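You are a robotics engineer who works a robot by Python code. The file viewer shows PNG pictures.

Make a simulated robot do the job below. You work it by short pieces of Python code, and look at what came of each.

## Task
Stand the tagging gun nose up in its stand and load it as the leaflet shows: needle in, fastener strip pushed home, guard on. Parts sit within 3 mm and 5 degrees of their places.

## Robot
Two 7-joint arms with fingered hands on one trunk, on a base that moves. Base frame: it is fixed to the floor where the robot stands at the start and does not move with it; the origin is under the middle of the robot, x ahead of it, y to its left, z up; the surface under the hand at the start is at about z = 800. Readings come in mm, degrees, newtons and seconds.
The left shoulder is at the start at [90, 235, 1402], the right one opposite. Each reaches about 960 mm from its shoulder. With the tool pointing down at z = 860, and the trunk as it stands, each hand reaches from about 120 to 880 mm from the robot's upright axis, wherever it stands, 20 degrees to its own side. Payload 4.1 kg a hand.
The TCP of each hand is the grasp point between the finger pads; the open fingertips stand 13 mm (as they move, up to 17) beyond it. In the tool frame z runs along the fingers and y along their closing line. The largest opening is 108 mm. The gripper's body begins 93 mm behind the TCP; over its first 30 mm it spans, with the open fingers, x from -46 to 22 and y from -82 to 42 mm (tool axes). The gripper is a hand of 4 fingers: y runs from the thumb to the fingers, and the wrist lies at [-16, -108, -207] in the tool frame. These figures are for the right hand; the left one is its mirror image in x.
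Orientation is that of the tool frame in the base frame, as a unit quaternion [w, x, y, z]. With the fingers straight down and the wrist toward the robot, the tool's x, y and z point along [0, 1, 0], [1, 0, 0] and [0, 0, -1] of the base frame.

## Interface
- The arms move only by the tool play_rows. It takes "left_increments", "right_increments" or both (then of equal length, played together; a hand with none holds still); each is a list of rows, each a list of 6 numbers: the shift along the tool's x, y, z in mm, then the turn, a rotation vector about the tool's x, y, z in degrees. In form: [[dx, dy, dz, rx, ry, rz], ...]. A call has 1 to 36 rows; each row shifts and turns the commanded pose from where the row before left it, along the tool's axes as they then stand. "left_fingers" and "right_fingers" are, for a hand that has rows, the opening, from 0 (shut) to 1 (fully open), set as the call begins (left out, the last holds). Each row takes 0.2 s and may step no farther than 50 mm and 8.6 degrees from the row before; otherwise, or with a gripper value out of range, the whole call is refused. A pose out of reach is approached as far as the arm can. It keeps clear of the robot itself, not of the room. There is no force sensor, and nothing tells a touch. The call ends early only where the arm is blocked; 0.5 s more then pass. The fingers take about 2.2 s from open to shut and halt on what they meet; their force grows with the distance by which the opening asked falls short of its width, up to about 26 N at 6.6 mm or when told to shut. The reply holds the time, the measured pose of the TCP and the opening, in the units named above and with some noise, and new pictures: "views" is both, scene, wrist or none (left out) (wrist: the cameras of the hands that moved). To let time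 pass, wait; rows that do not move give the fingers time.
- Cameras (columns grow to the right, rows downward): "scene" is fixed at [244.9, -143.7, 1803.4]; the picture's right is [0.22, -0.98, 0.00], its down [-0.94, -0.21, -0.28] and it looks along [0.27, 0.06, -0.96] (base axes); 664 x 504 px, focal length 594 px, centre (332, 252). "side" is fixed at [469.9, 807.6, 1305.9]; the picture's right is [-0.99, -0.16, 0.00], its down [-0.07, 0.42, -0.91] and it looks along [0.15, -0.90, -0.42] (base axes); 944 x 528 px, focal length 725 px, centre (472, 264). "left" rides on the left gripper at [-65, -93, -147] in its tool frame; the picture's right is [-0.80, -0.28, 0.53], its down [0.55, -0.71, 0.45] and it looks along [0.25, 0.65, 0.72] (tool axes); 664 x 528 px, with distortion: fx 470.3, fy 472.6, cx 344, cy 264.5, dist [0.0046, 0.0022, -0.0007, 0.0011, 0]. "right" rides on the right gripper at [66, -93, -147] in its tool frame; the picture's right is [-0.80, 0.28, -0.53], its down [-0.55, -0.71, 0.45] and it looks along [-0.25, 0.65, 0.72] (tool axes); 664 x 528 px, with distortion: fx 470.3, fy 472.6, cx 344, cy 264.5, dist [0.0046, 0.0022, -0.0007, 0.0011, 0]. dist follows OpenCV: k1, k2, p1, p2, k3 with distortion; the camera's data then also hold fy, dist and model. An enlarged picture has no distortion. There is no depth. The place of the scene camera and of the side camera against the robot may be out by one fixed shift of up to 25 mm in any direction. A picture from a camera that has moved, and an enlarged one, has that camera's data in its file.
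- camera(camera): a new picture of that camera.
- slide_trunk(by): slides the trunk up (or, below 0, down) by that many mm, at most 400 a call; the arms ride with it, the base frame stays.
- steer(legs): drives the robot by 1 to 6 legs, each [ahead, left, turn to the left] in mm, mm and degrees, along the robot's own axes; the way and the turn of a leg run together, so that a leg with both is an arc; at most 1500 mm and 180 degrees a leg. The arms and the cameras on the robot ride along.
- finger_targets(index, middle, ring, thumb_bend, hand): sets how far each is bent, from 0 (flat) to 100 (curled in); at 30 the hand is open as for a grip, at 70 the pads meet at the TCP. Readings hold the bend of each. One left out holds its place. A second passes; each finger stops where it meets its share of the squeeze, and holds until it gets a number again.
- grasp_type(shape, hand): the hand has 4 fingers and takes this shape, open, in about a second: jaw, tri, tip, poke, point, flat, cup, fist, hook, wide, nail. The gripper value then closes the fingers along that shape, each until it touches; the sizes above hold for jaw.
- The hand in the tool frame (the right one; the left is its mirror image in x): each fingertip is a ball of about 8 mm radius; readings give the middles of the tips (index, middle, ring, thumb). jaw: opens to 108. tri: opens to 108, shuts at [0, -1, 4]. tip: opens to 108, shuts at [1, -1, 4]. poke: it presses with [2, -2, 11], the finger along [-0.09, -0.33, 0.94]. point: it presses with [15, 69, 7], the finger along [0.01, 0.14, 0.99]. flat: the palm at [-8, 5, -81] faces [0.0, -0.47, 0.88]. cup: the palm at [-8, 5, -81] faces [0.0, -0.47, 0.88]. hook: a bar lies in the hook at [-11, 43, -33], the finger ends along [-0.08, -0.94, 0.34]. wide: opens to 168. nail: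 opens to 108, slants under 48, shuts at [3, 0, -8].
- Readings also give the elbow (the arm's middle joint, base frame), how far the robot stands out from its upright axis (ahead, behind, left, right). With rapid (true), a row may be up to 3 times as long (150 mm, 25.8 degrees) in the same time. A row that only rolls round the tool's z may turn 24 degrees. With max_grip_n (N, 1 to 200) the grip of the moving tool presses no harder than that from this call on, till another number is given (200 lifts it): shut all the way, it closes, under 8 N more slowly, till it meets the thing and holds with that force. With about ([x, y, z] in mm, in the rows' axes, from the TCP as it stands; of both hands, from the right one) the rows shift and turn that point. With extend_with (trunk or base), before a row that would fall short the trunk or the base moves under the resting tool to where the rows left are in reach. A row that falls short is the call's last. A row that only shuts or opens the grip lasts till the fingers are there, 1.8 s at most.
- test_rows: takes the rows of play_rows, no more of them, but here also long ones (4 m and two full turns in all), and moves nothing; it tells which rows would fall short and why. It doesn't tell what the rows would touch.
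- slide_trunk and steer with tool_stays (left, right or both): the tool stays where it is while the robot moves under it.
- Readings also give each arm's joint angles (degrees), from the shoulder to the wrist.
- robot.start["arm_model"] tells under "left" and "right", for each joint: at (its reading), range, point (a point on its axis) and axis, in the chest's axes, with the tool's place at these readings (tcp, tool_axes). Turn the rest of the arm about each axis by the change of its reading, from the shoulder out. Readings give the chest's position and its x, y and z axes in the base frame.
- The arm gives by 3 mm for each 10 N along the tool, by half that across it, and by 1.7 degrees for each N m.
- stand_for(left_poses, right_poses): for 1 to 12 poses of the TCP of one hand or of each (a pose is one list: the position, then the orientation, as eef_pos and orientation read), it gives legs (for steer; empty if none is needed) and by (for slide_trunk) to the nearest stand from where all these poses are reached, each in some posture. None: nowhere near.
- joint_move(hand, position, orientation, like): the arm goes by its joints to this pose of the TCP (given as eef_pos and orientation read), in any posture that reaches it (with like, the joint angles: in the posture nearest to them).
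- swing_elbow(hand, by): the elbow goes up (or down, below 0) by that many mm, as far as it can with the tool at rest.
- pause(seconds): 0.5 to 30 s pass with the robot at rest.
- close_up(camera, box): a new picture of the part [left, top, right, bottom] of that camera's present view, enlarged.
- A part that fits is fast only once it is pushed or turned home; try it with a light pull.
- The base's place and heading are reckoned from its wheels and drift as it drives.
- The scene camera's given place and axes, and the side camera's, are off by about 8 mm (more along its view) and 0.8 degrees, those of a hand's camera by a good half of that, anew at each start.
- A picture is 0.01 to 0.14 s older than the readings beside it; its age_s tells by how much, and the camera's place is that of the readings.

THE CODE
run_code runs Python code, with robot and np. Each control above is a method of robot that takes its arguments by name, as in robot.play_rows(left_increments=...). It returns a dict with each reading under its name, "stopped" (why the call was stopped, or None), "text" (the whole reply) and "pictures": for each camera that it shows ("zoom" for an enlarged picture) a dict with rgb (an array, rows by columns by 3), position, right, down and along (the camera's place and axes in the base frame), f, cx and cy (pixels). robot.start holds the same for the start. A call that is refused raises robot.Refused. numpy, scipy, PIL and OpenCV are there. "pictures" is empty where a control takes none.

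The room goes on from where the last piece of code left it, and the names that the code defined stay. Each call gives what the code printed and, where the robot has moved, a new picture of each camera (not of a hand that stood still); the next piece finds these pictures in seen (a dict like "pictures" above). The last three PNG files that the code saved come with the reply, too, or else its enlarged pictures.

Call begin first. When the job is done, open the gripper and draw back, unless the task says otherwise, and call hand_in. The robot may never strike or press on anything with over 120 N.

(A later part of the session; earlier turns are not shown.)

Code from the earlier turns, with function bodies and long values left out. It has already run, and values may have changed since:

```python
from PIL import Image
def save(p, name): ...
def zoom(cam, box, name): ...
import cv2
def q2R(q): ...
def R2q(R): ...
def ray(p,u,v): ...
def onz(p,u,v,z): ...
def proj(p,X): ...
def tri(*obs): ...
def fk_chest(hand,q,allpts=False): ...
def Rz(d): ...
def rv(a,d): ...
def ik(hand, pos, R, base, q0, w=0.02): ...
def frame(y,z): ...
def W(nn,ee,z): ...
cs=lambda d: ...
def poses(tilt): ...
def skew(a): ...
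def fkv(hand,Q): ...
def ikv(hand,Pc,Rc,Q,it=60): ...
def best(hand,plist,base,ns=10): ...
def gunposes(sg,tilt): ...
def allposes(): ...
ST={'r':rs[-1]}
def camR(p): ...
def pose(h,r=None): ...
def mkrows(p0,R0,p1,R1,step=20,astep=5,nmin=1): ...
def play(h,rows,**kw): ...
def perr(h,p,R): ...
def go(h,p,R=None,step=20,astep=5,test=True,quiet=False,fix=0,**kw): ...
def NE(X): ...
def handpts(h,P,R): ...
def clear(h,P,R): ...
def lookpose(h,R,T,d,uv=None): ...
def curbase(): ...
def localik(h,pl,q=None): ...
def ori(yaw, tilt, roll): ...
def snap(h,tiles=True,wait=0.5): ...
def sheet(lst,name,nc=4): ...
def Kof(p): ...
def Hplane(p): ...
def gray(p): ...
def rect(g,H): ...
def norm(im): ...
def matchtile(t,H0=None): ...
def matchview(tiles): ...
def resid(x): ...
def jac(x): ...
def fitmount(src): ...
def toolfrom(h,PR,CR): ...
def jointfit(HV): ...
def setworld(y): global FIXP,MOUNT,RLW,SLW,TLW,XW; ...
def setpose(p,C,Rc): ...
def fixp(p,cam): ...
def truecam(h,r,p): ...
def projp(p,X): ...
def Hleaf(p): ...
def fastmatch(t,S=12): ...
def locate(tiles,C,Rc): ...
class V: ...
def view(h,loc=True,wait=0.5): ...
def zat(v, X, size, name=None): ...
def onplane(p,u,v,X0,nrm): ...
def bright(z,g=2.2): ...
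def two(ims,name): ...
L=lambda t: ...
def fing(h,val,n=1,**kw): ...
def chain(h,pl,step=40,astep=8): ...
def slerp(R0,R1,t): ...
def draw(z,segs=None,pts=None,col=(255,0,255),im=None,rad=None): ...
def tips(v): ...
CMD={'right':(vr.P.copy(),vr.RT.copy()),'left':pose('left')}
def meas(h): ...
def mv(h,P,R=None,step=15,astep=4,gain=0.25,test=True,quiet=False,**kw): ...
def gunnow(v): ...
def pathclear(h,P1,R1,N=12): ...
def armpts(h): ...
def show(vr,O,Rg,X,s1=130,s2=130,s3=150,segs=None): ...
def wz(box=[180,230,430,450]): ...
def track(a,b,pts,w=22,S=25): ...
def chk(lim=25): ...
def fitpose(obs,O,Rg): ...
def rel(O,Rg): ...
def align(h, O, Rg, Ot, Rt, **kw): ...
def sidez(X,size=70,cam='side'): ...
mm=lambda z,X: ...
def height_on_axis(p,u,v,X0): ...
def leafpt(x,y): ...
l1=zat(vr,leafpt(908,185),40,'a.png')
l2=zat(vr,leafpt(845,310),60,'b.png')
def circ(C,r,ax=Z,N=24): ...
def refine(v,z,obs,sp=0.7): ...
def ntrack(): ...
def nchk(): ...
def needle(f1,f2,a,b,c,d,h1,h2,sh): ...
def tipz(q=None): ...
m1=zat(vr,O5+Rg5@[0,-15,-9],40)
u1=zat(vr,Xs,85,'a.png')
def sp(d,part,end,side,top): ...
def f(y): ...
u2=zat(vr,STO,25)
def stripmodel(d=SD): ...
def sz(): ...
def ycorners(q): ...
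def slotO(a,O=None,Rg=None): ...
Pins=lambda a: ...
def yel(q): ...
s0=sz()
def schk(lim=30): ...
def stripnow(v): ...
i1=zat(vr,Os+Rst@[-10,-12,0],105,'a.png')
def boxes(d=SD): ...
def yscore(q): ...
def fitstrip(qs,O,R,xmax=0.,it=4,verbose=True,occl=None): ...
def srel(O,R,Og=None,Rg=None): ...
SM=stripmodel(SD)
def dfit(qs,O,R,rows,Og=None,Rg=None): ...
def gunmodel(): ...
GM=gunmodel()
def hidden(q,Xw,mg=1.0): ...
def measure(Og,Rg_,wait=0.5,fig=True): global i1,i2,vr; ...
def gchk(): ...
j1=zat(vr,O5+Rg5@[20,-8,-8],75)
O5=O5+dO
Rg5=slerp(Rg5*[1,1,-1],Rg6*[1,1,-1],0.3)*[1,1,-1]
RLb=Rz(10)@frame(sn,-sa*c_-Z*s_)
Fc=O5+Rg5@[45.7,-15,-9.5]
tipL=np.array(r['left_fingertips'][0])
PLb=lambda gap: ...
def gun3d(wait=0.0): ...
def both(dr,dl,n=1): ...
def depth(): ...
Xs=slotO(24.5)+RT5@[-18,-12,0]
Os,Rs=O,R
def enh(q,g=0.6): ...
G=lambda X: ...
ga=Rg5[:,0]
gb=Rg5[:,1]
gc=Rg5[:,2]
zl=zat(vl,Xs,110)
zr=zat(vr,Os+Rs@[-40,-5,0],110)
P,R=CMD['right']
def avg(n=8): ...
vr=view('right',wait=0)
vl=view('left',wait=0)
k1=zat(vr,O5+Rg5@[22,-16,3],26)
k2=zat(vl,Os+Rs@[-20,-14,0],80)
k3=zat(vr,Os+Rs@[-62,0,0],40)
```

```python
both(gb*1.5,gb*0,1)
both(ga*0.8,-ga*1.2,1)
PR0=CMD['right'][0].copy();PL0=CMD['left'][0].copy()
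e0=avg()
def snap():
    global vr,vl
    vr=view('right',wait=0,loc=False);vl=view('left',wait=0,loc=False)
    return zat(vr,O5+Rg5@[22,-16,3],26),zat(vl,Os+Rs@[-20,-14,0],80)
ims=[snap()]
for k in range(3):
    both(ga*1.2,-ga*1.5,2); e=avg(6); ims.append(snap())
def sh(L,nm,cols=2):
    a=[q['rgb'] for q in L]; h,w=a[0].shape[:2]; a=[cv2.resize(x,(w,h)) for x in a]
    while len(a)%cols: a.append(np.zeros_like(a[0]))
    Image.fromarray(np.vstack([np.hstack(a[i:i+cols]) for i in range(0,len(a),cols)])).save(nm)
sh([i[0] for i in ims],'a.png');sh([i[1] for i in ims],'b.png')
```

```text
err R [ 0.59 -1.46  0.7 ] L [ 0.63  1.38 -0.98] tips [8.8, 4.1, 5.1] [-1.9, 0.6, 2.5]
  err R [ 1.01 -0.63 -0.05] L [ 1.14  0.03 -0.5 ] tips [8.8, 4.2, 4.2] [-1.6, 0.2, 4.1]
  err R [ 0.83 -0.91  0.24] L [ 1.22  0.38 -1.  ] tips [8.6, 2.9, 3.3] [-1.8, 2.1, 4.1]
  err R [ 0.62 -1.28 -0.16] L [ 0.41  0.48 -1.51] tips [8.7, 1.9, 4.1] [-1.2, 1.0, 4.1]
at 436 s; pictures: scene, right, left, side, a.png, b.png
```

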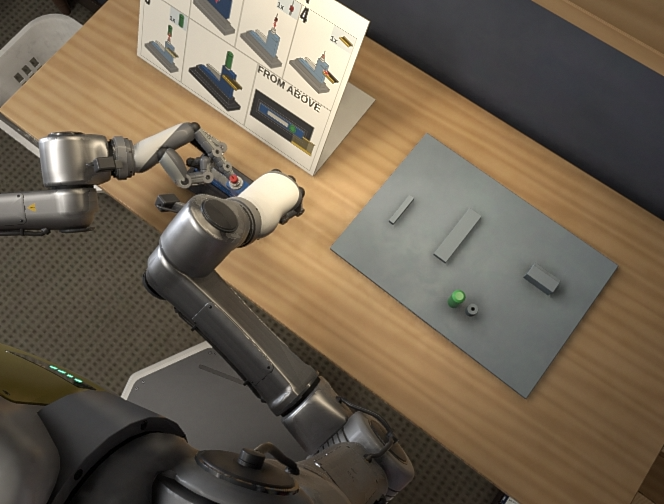

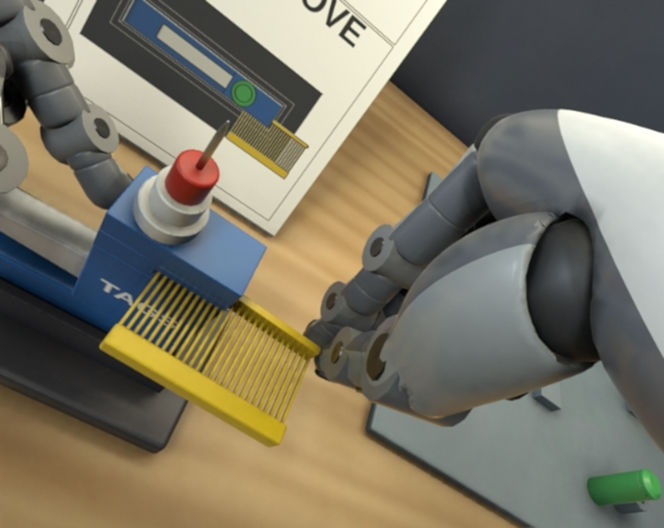

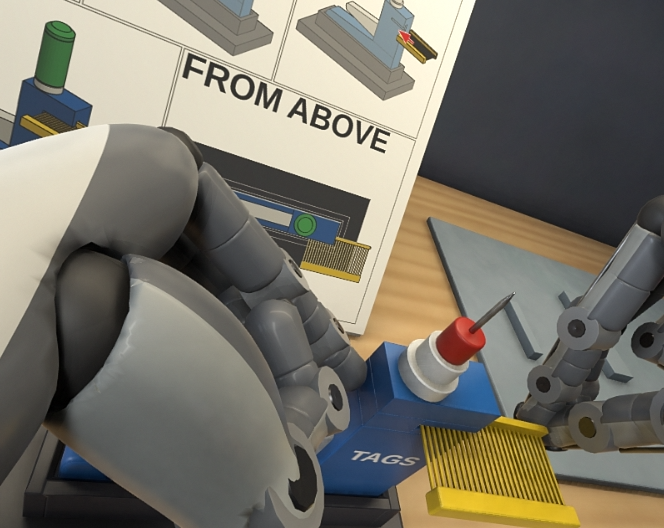

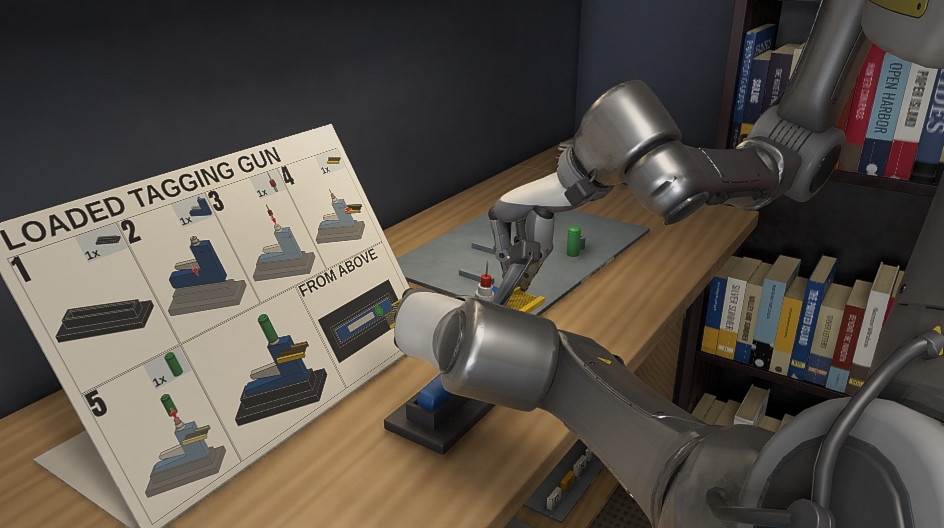

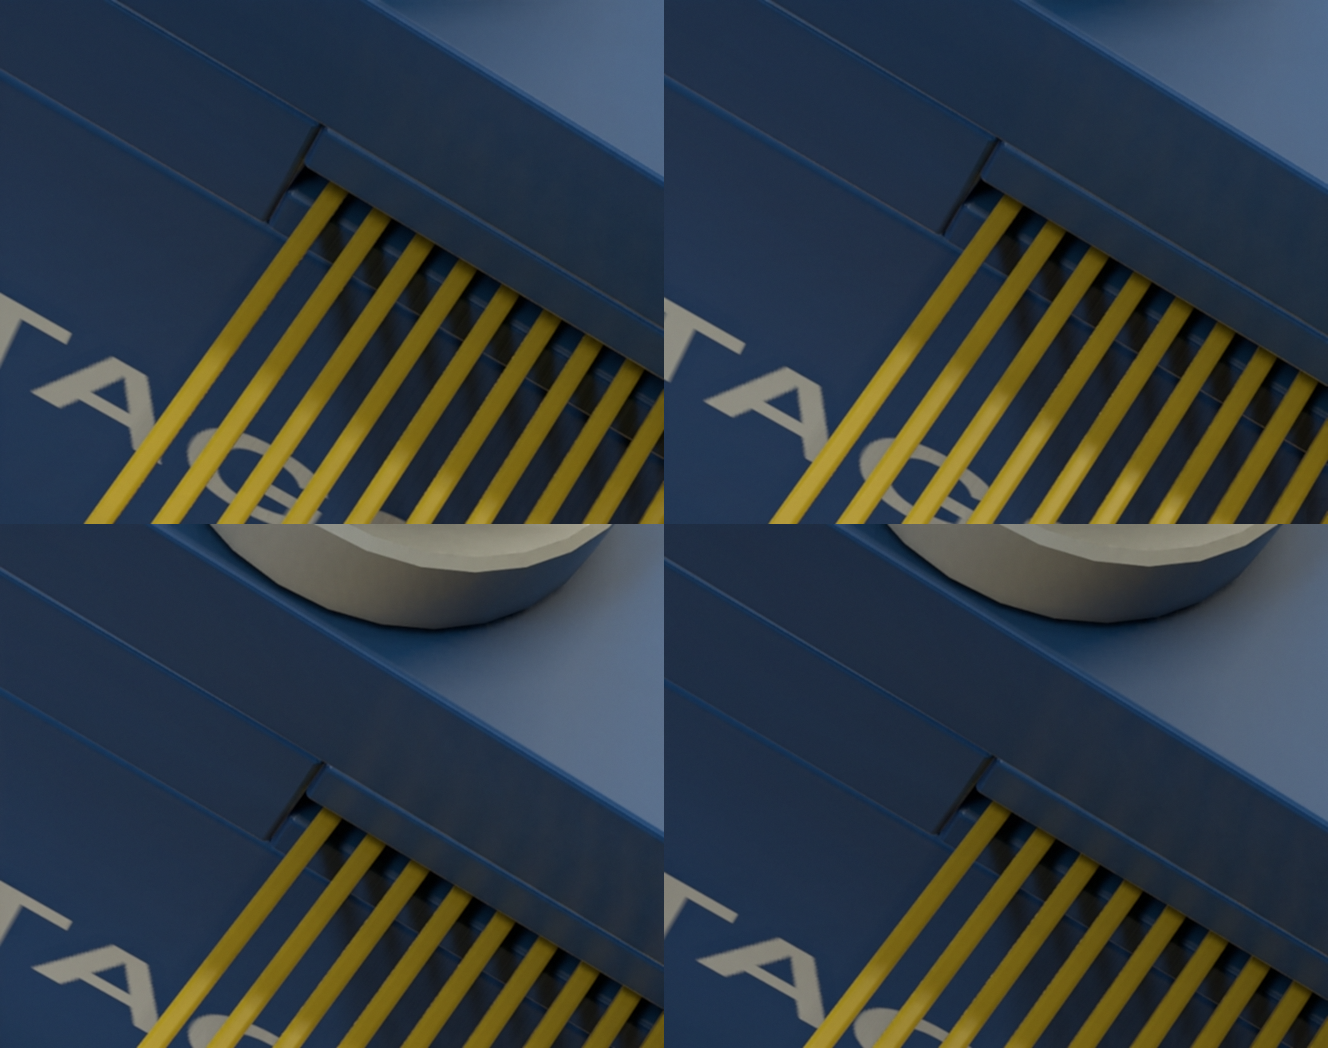

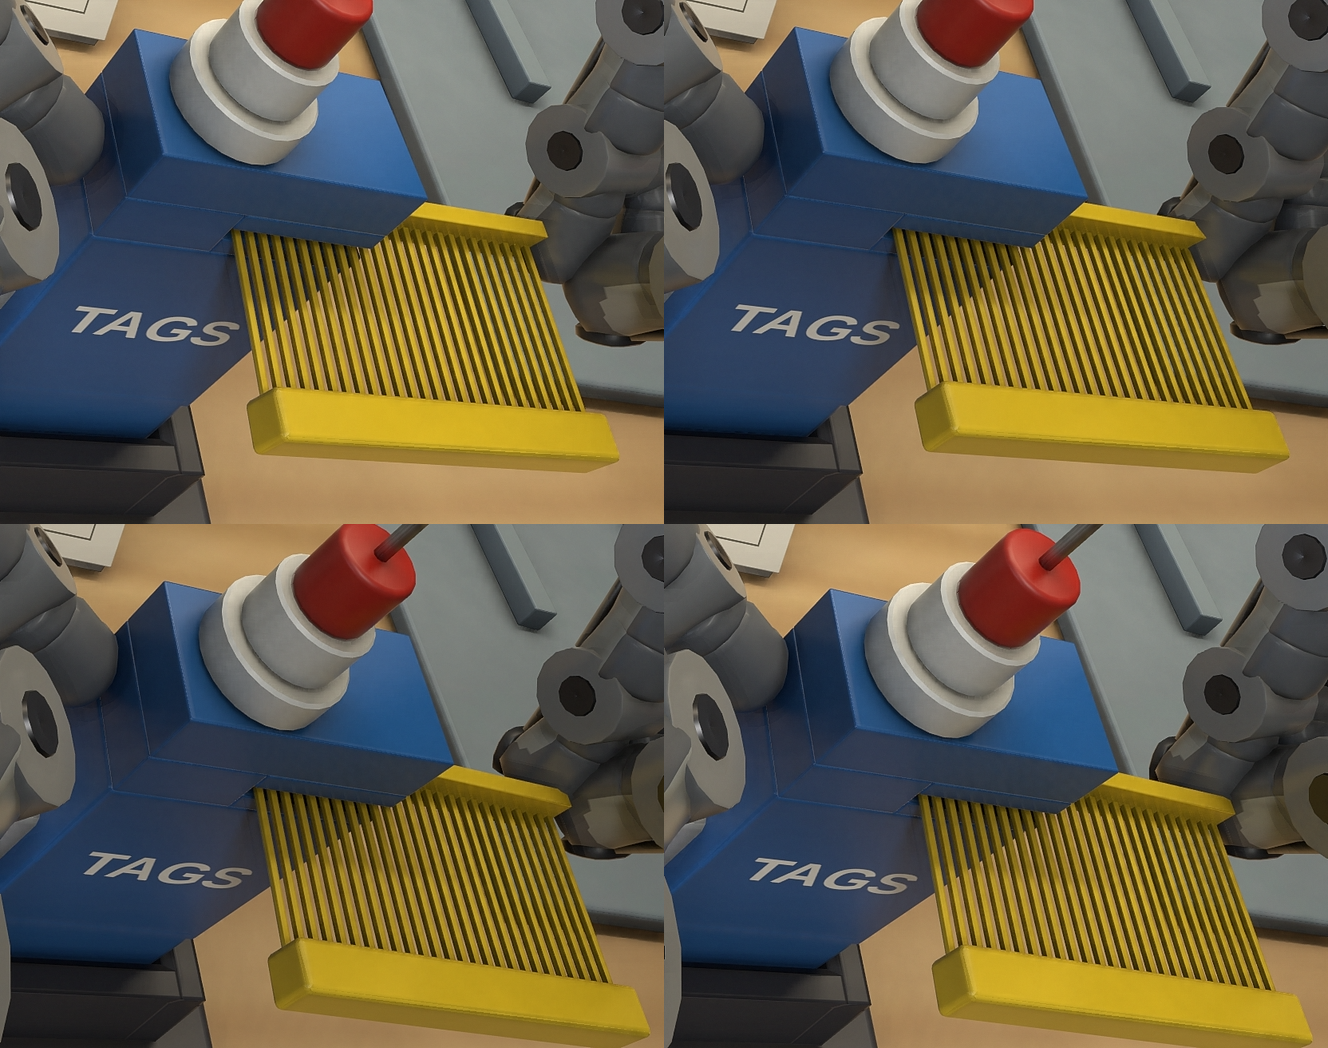

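```python
both(-ga*7,ga*7.5,6)
vr=view('right',wait=1);vl=view('left',wait=0)
zl=zat(vl,Xs,110); zr=zat(vr,Os+Rs@[-25,-10,0],110);k1=zat(vr,O5+Rg5@[22,-16,3],26)
for q,nm in((zl,'a.png'),(zr,'b.png')): Image.fromarray(draw(q,O5+GM@Rg5.T,im=draw(q,Os+SM@Rs.T),col=(0,255,255))).save(nm)
save(k1,'c.png')
```

```text
right leaflet pts 19 (array([-0.01,  0.01, -0.01, -0.74,  0.49,  0.09]), 0.07)
left leaflet pts 50 (array([ 0.  , -0.16, -0.03,  0.88,  0.27, -0.93]), 0.08)
at 446 s; pictures: scene, right, left, side, a.png, b.png, c.png
```

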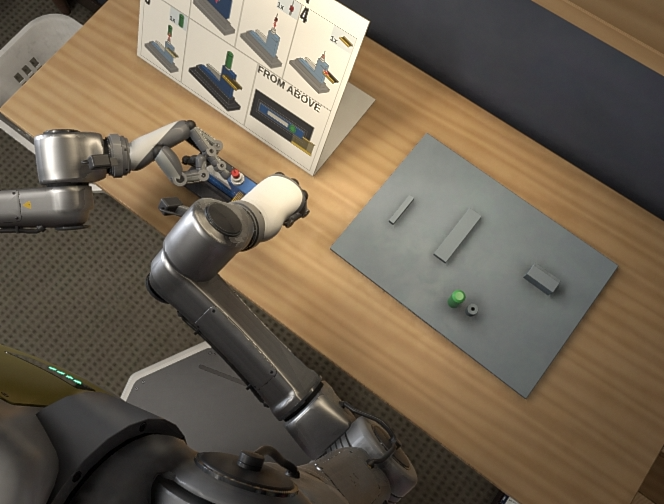

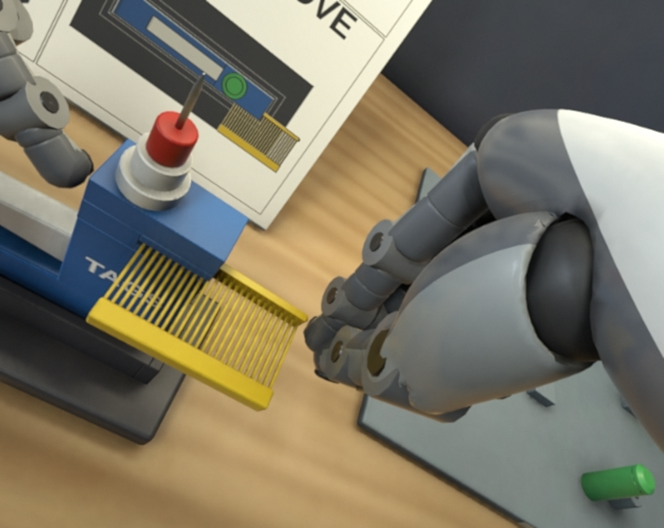

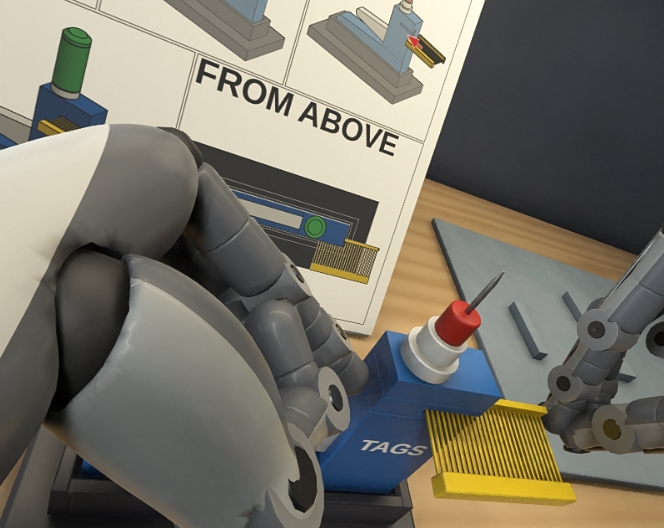

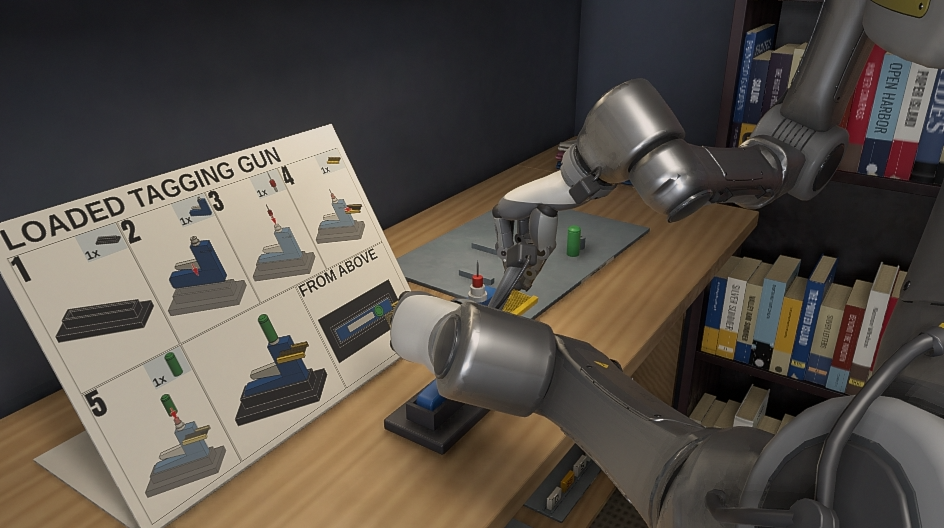

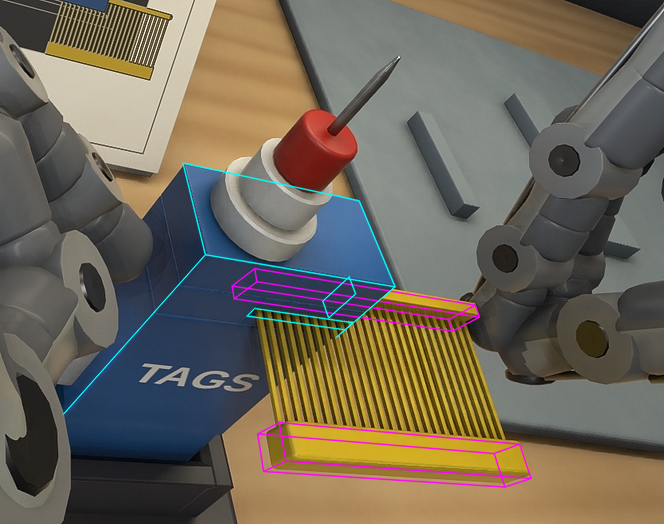

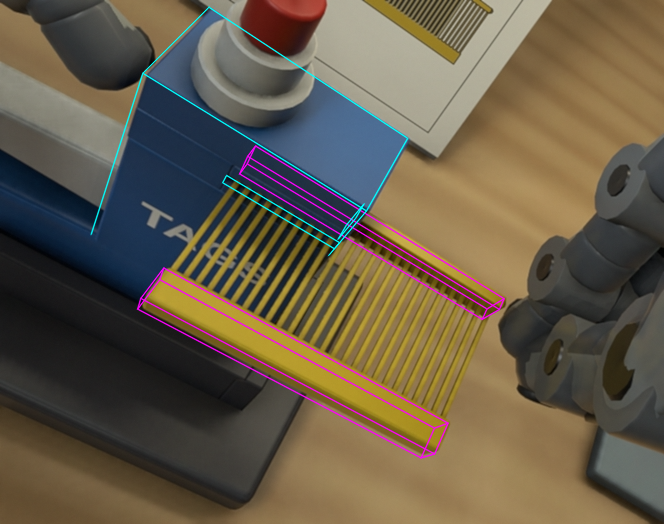

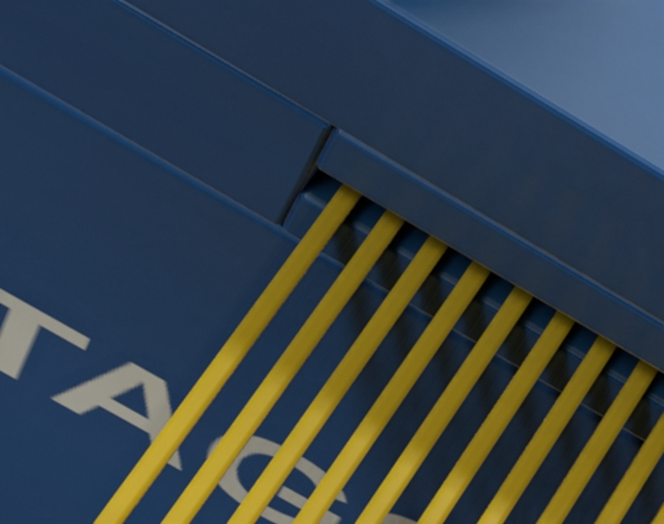

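```python
Xn=O5+Rg5@[32,24,-11]
n1=zat(vl,Xn,62);n2=zat(vr,Xn,62);n3=sidez(Xn,62)
for q,nm in((n1,'a.png'),(n2,'b.png')): Image.fromarray(q['rgb']).resize((1328,1056),Image.BICUBIC).save(nm)
save(n3,'c.png')
```

```text
at 450 s; pictures: a.png, b.png, c.png
```

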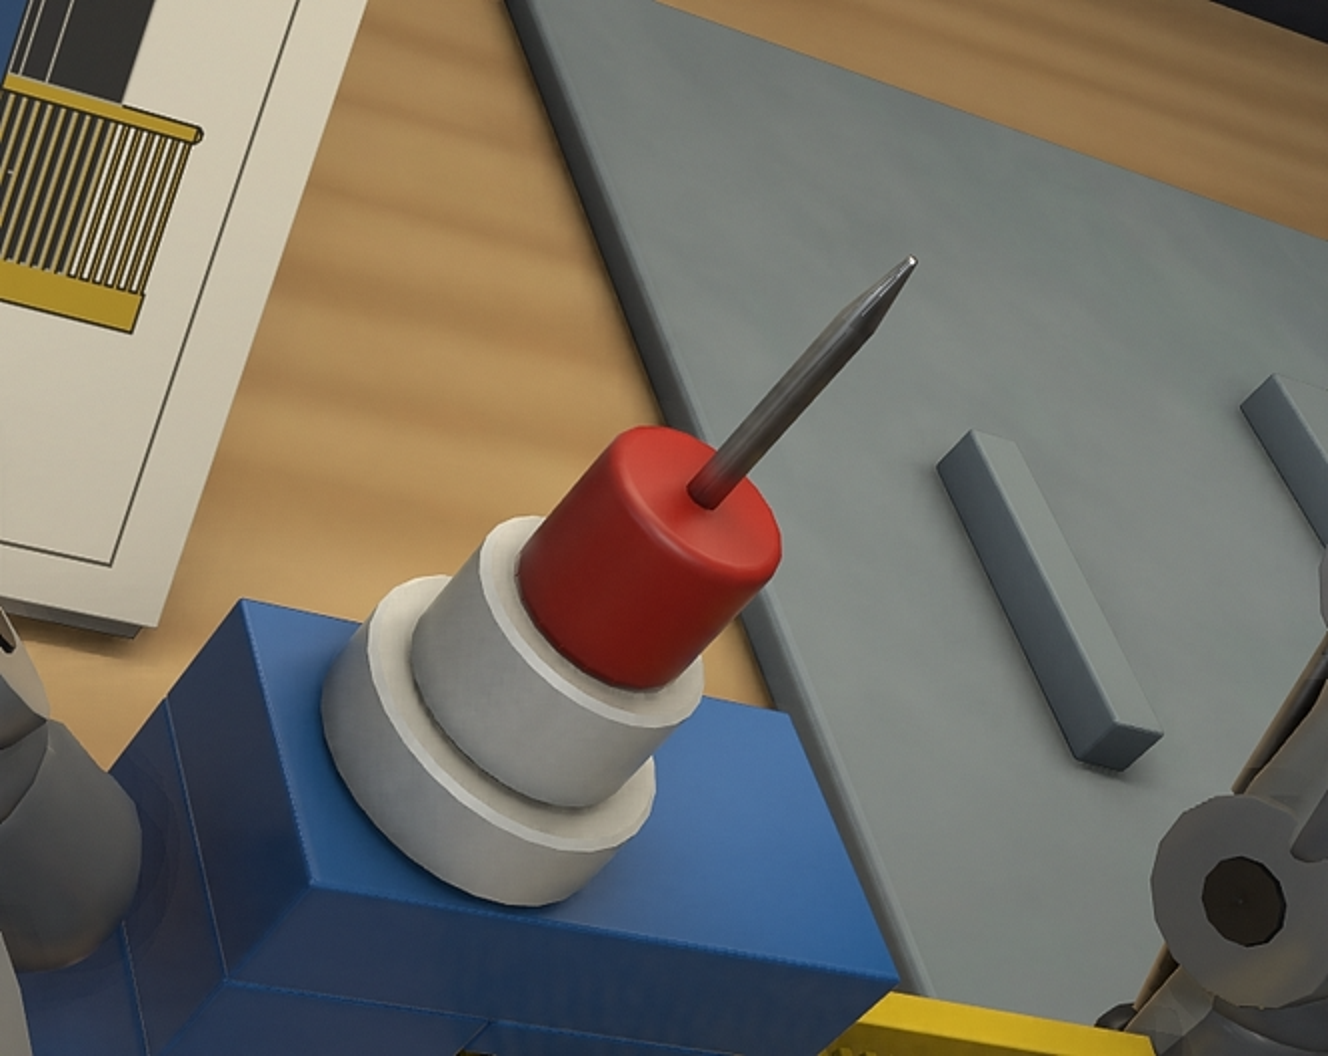

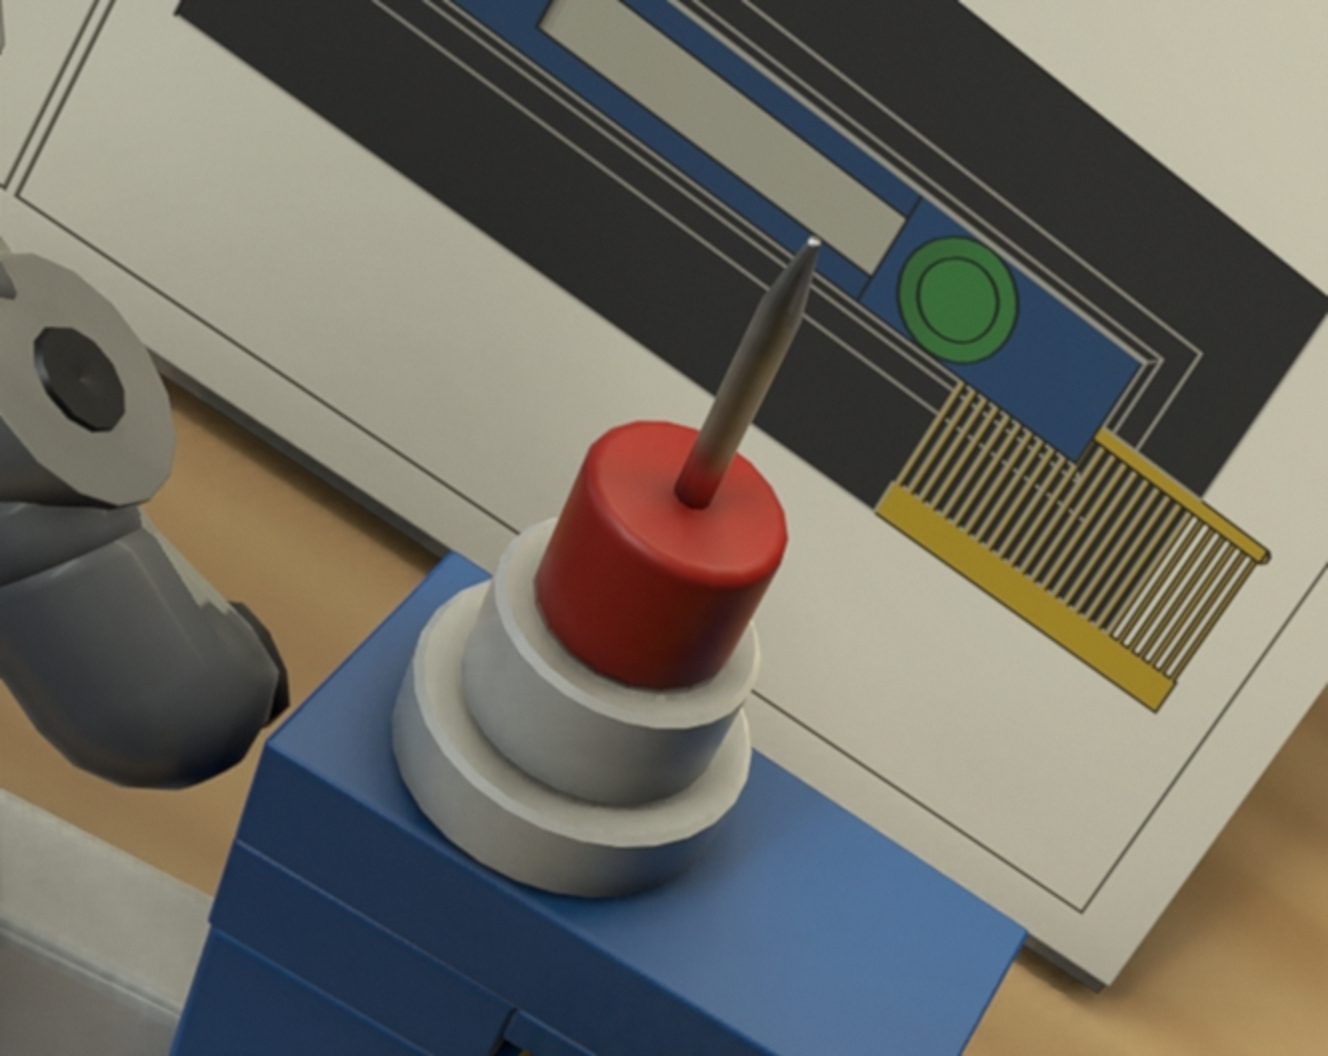

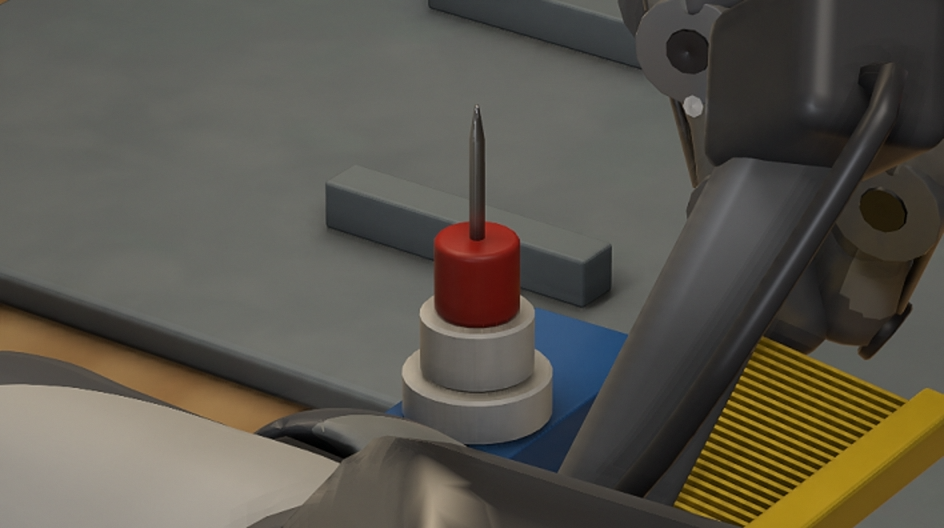

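```python
a=robot.close_up(camera='right',box=[235,100,315,164])['pictures']['zoom']
b=robot.close_up(camera='left',box=[305,225,390,293])['pictures']['zoom']
c=robot.close_up(camera='left',box=[0,100,85,168])['pictures']['zoom']
d=robot.close_up(camera='left',box=[375,10,460,78])['pictures']['zoom']
e_=robot.close_up(camera='side',box=[250,335,330,380])['pictures']['zoom']
f=robot.close_up(camera='side',box=[295,145,375,190])['pictures']['zoom']
sh([a,b,c,d],'a.png');save(e_,'b.png');save(f,'c.png')
```

```text
at 455 s; pictures: a.png, b.png, c.png
```

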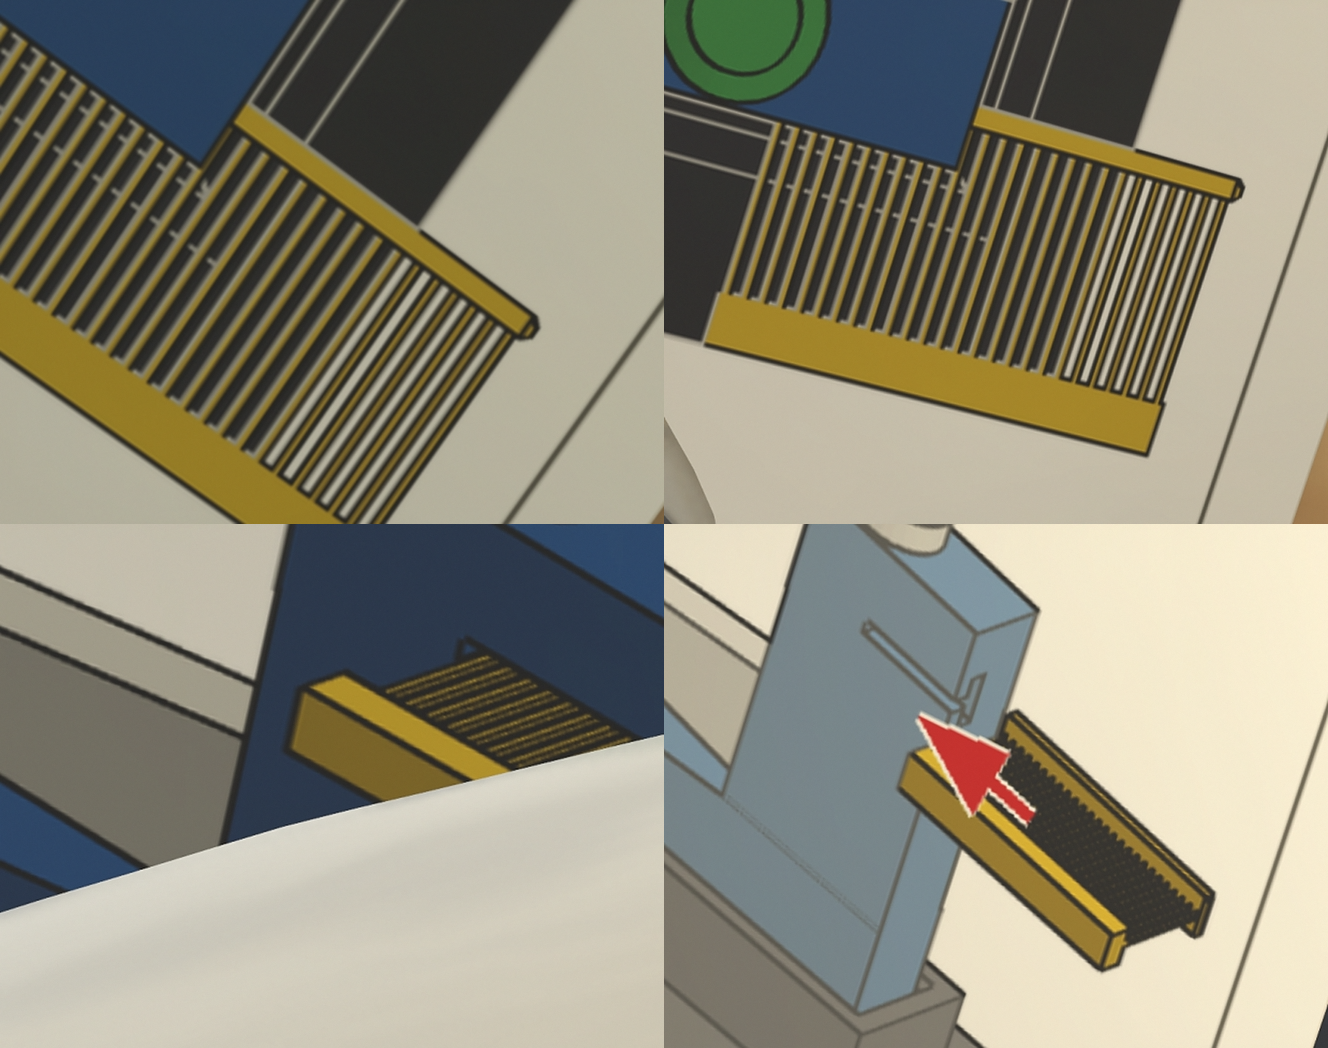

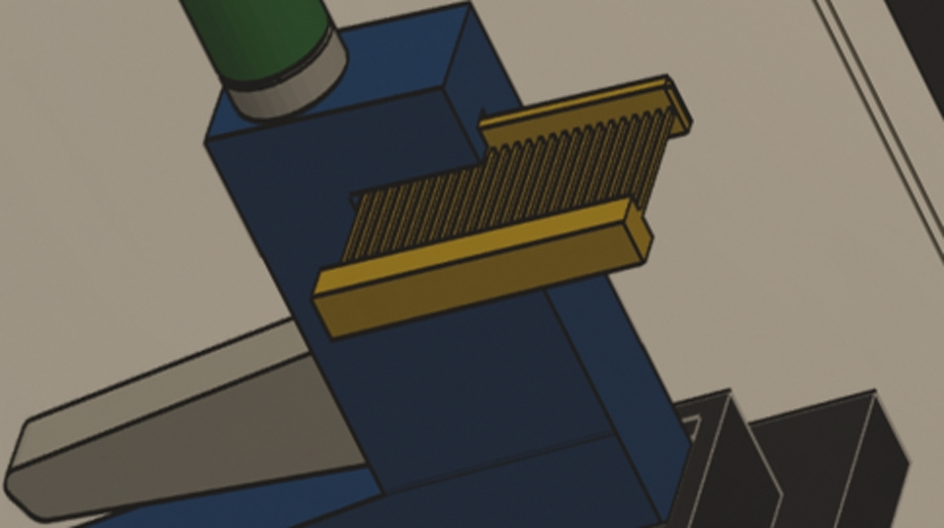

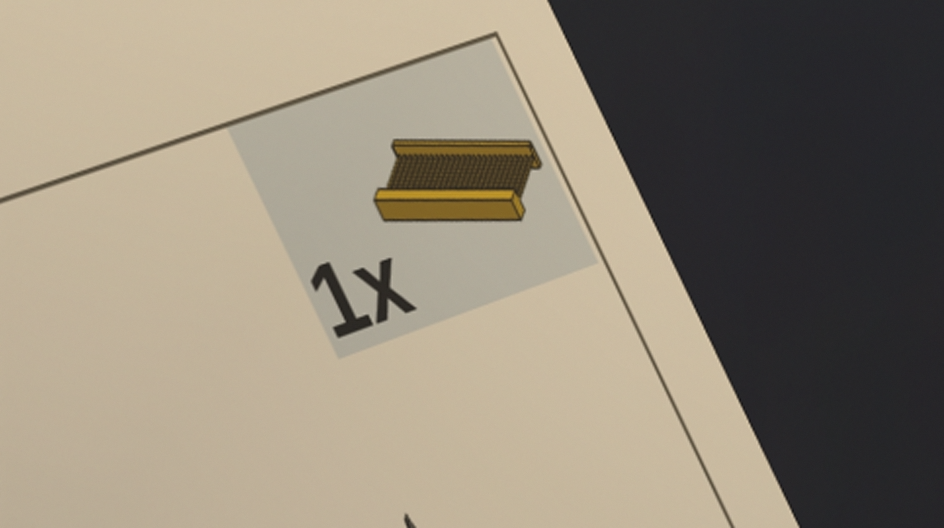

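```python
Xt_=Os+Rs@[-60,0,0]
t1=zat(vr,Xt_,20);t2=zat(vl,Xt_,20)
sh([t1,t2],'a.png')
L=[(k,v['rgb'].shape,np.round(v['position']).tolist()) for k,v in list(globals().items()) if isinstance(v,dict) and 'rgb' in v and 'position' in v]
for x in L: print(x)
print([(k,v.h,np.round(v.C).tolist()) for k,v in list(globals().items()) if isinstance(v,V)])
```

```text
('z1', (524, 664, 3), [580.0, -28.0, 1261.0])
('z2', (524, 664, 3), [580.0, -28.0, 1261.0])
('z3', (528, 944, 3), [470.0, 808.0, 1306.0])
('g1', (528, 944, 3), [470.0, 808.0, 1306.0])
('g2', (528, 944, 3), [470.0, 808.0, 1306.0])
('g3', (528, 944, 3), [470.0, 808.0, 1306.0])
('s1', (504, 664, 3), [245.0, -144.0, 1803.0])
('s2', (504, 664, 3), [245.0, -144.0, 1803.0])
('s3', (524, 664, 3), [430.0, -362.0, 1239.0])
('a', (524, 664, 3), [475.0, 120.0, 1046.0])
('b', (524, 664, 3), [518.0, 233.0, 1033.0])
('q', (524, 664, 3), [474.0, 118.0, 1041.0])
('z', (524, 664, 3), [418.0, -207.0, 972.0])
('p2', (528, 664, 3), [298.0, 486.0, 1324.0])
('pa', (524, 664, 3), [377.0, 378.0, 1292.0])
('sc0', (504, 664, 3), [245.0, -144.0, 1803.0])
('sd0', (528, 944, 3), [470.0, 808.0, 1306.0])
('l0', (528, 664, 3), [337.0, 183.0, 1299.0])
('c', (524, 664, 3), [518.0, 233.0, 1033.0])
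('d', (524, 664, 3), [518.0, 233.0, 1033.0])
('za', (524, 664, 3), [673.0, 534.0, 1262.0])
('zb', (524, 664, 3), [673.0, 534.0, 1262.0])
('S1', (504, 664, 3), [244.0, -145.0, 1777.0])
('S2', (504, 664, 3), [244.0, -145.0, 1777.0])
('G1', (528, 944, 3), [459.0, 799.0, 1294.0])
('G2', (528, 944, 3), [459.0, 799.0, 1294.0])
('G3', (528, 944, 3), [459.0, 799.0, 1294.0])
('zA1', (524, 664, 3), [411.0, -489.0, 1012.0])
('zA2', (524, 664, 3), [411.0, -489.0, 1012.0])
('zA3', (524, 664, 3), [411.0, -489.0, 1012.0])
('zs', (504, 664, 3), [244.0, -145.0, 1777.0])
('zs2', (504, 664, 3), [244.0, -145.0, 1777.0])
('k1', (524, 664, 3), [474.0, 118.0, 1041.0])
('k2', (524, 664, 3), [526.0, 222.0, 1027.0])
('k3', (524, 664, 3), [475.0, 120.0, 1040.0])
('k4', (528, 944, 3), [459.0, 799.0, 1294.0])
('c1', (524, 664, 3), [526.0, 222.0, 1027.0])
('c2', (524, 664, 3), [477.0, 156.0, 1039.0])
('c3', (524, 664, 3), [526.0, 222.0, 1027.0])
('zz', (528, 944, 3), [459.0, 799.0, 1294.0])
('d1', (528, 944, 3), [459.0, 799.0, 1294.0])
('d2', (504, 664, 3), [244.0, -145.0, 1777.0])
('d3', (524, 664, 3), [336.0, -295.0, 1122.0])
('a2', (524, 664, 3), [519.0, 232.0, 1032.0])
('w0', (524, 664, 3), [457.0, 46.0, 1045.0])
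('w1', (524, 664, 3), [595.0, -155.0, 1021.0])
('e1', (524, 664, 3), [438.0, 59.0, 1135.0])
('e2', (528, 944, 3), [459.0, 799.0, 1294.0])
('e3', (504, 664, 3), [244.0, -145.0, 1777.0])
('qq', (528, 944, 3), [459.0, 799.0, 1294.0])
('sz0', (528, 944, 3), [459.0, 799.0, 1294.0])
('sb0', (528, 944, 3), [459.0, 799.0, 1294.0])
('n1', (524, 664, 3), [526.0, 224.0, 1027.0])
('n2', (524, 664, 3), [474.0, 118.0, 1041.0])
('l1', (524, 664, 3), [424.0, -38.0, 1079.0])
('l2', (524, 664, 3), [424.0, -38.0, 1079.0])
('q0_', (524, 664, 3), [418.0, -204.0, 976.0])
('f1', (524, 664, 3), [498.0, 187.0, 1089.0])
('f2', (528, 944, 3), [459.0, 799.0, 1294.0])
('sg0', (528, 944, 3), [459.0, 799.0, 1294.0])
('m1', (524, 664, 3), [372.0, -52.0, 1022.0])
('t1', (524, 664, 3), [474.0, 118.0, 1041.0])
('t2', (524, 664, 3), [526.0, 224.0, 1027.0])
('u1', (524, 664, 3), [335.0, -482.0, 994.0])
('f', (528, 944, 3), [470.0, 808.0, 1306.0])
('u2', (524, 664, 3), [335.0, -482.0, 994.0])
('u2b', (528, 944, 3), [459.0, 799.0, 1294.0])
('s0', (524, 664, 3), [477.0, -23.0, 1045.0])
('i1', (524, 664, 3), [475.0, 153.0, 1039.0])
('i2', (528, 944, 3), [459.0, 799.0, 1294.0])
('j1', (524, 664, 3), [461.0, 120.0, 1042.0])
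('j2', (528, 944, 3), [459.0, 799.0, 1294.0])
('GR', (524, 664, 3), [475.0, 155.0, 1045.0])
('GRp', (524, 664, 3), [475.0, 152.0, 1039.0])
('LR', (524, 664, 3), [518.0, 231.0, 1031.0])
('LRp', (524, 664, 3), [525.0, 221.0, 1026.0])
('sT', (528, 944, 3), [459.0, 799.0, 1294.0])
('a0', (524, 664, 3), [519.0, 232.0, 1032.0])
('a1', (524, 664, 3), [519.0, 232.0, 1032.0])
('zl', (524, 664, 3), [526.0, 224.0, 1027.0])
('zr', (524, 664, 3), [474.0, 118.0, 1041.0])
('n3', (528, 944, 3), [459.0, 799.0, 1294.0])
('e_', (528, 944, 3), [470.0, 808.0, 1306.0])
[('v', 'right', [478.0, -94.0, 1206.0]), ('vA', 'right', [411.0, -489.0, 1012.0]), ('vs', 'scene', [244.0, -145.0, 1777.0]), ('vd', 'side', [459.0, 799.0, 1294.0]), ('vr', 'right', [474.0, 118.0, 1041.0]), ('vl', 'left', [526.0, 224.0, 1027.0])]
at 458 s; pictures: a.png
```

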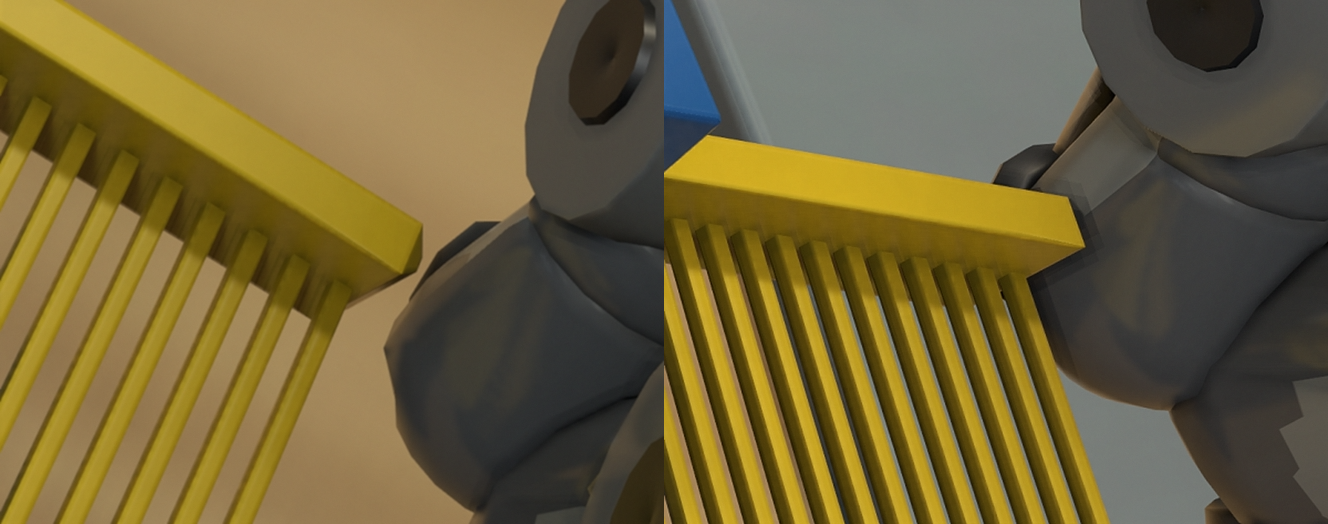

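```python
sh([l1,l2,m1,u1],'a.png');sh([u2,s0,j1,i1],'b.png')
```

```text
at 458 s; pictures: a.png, b.png
```

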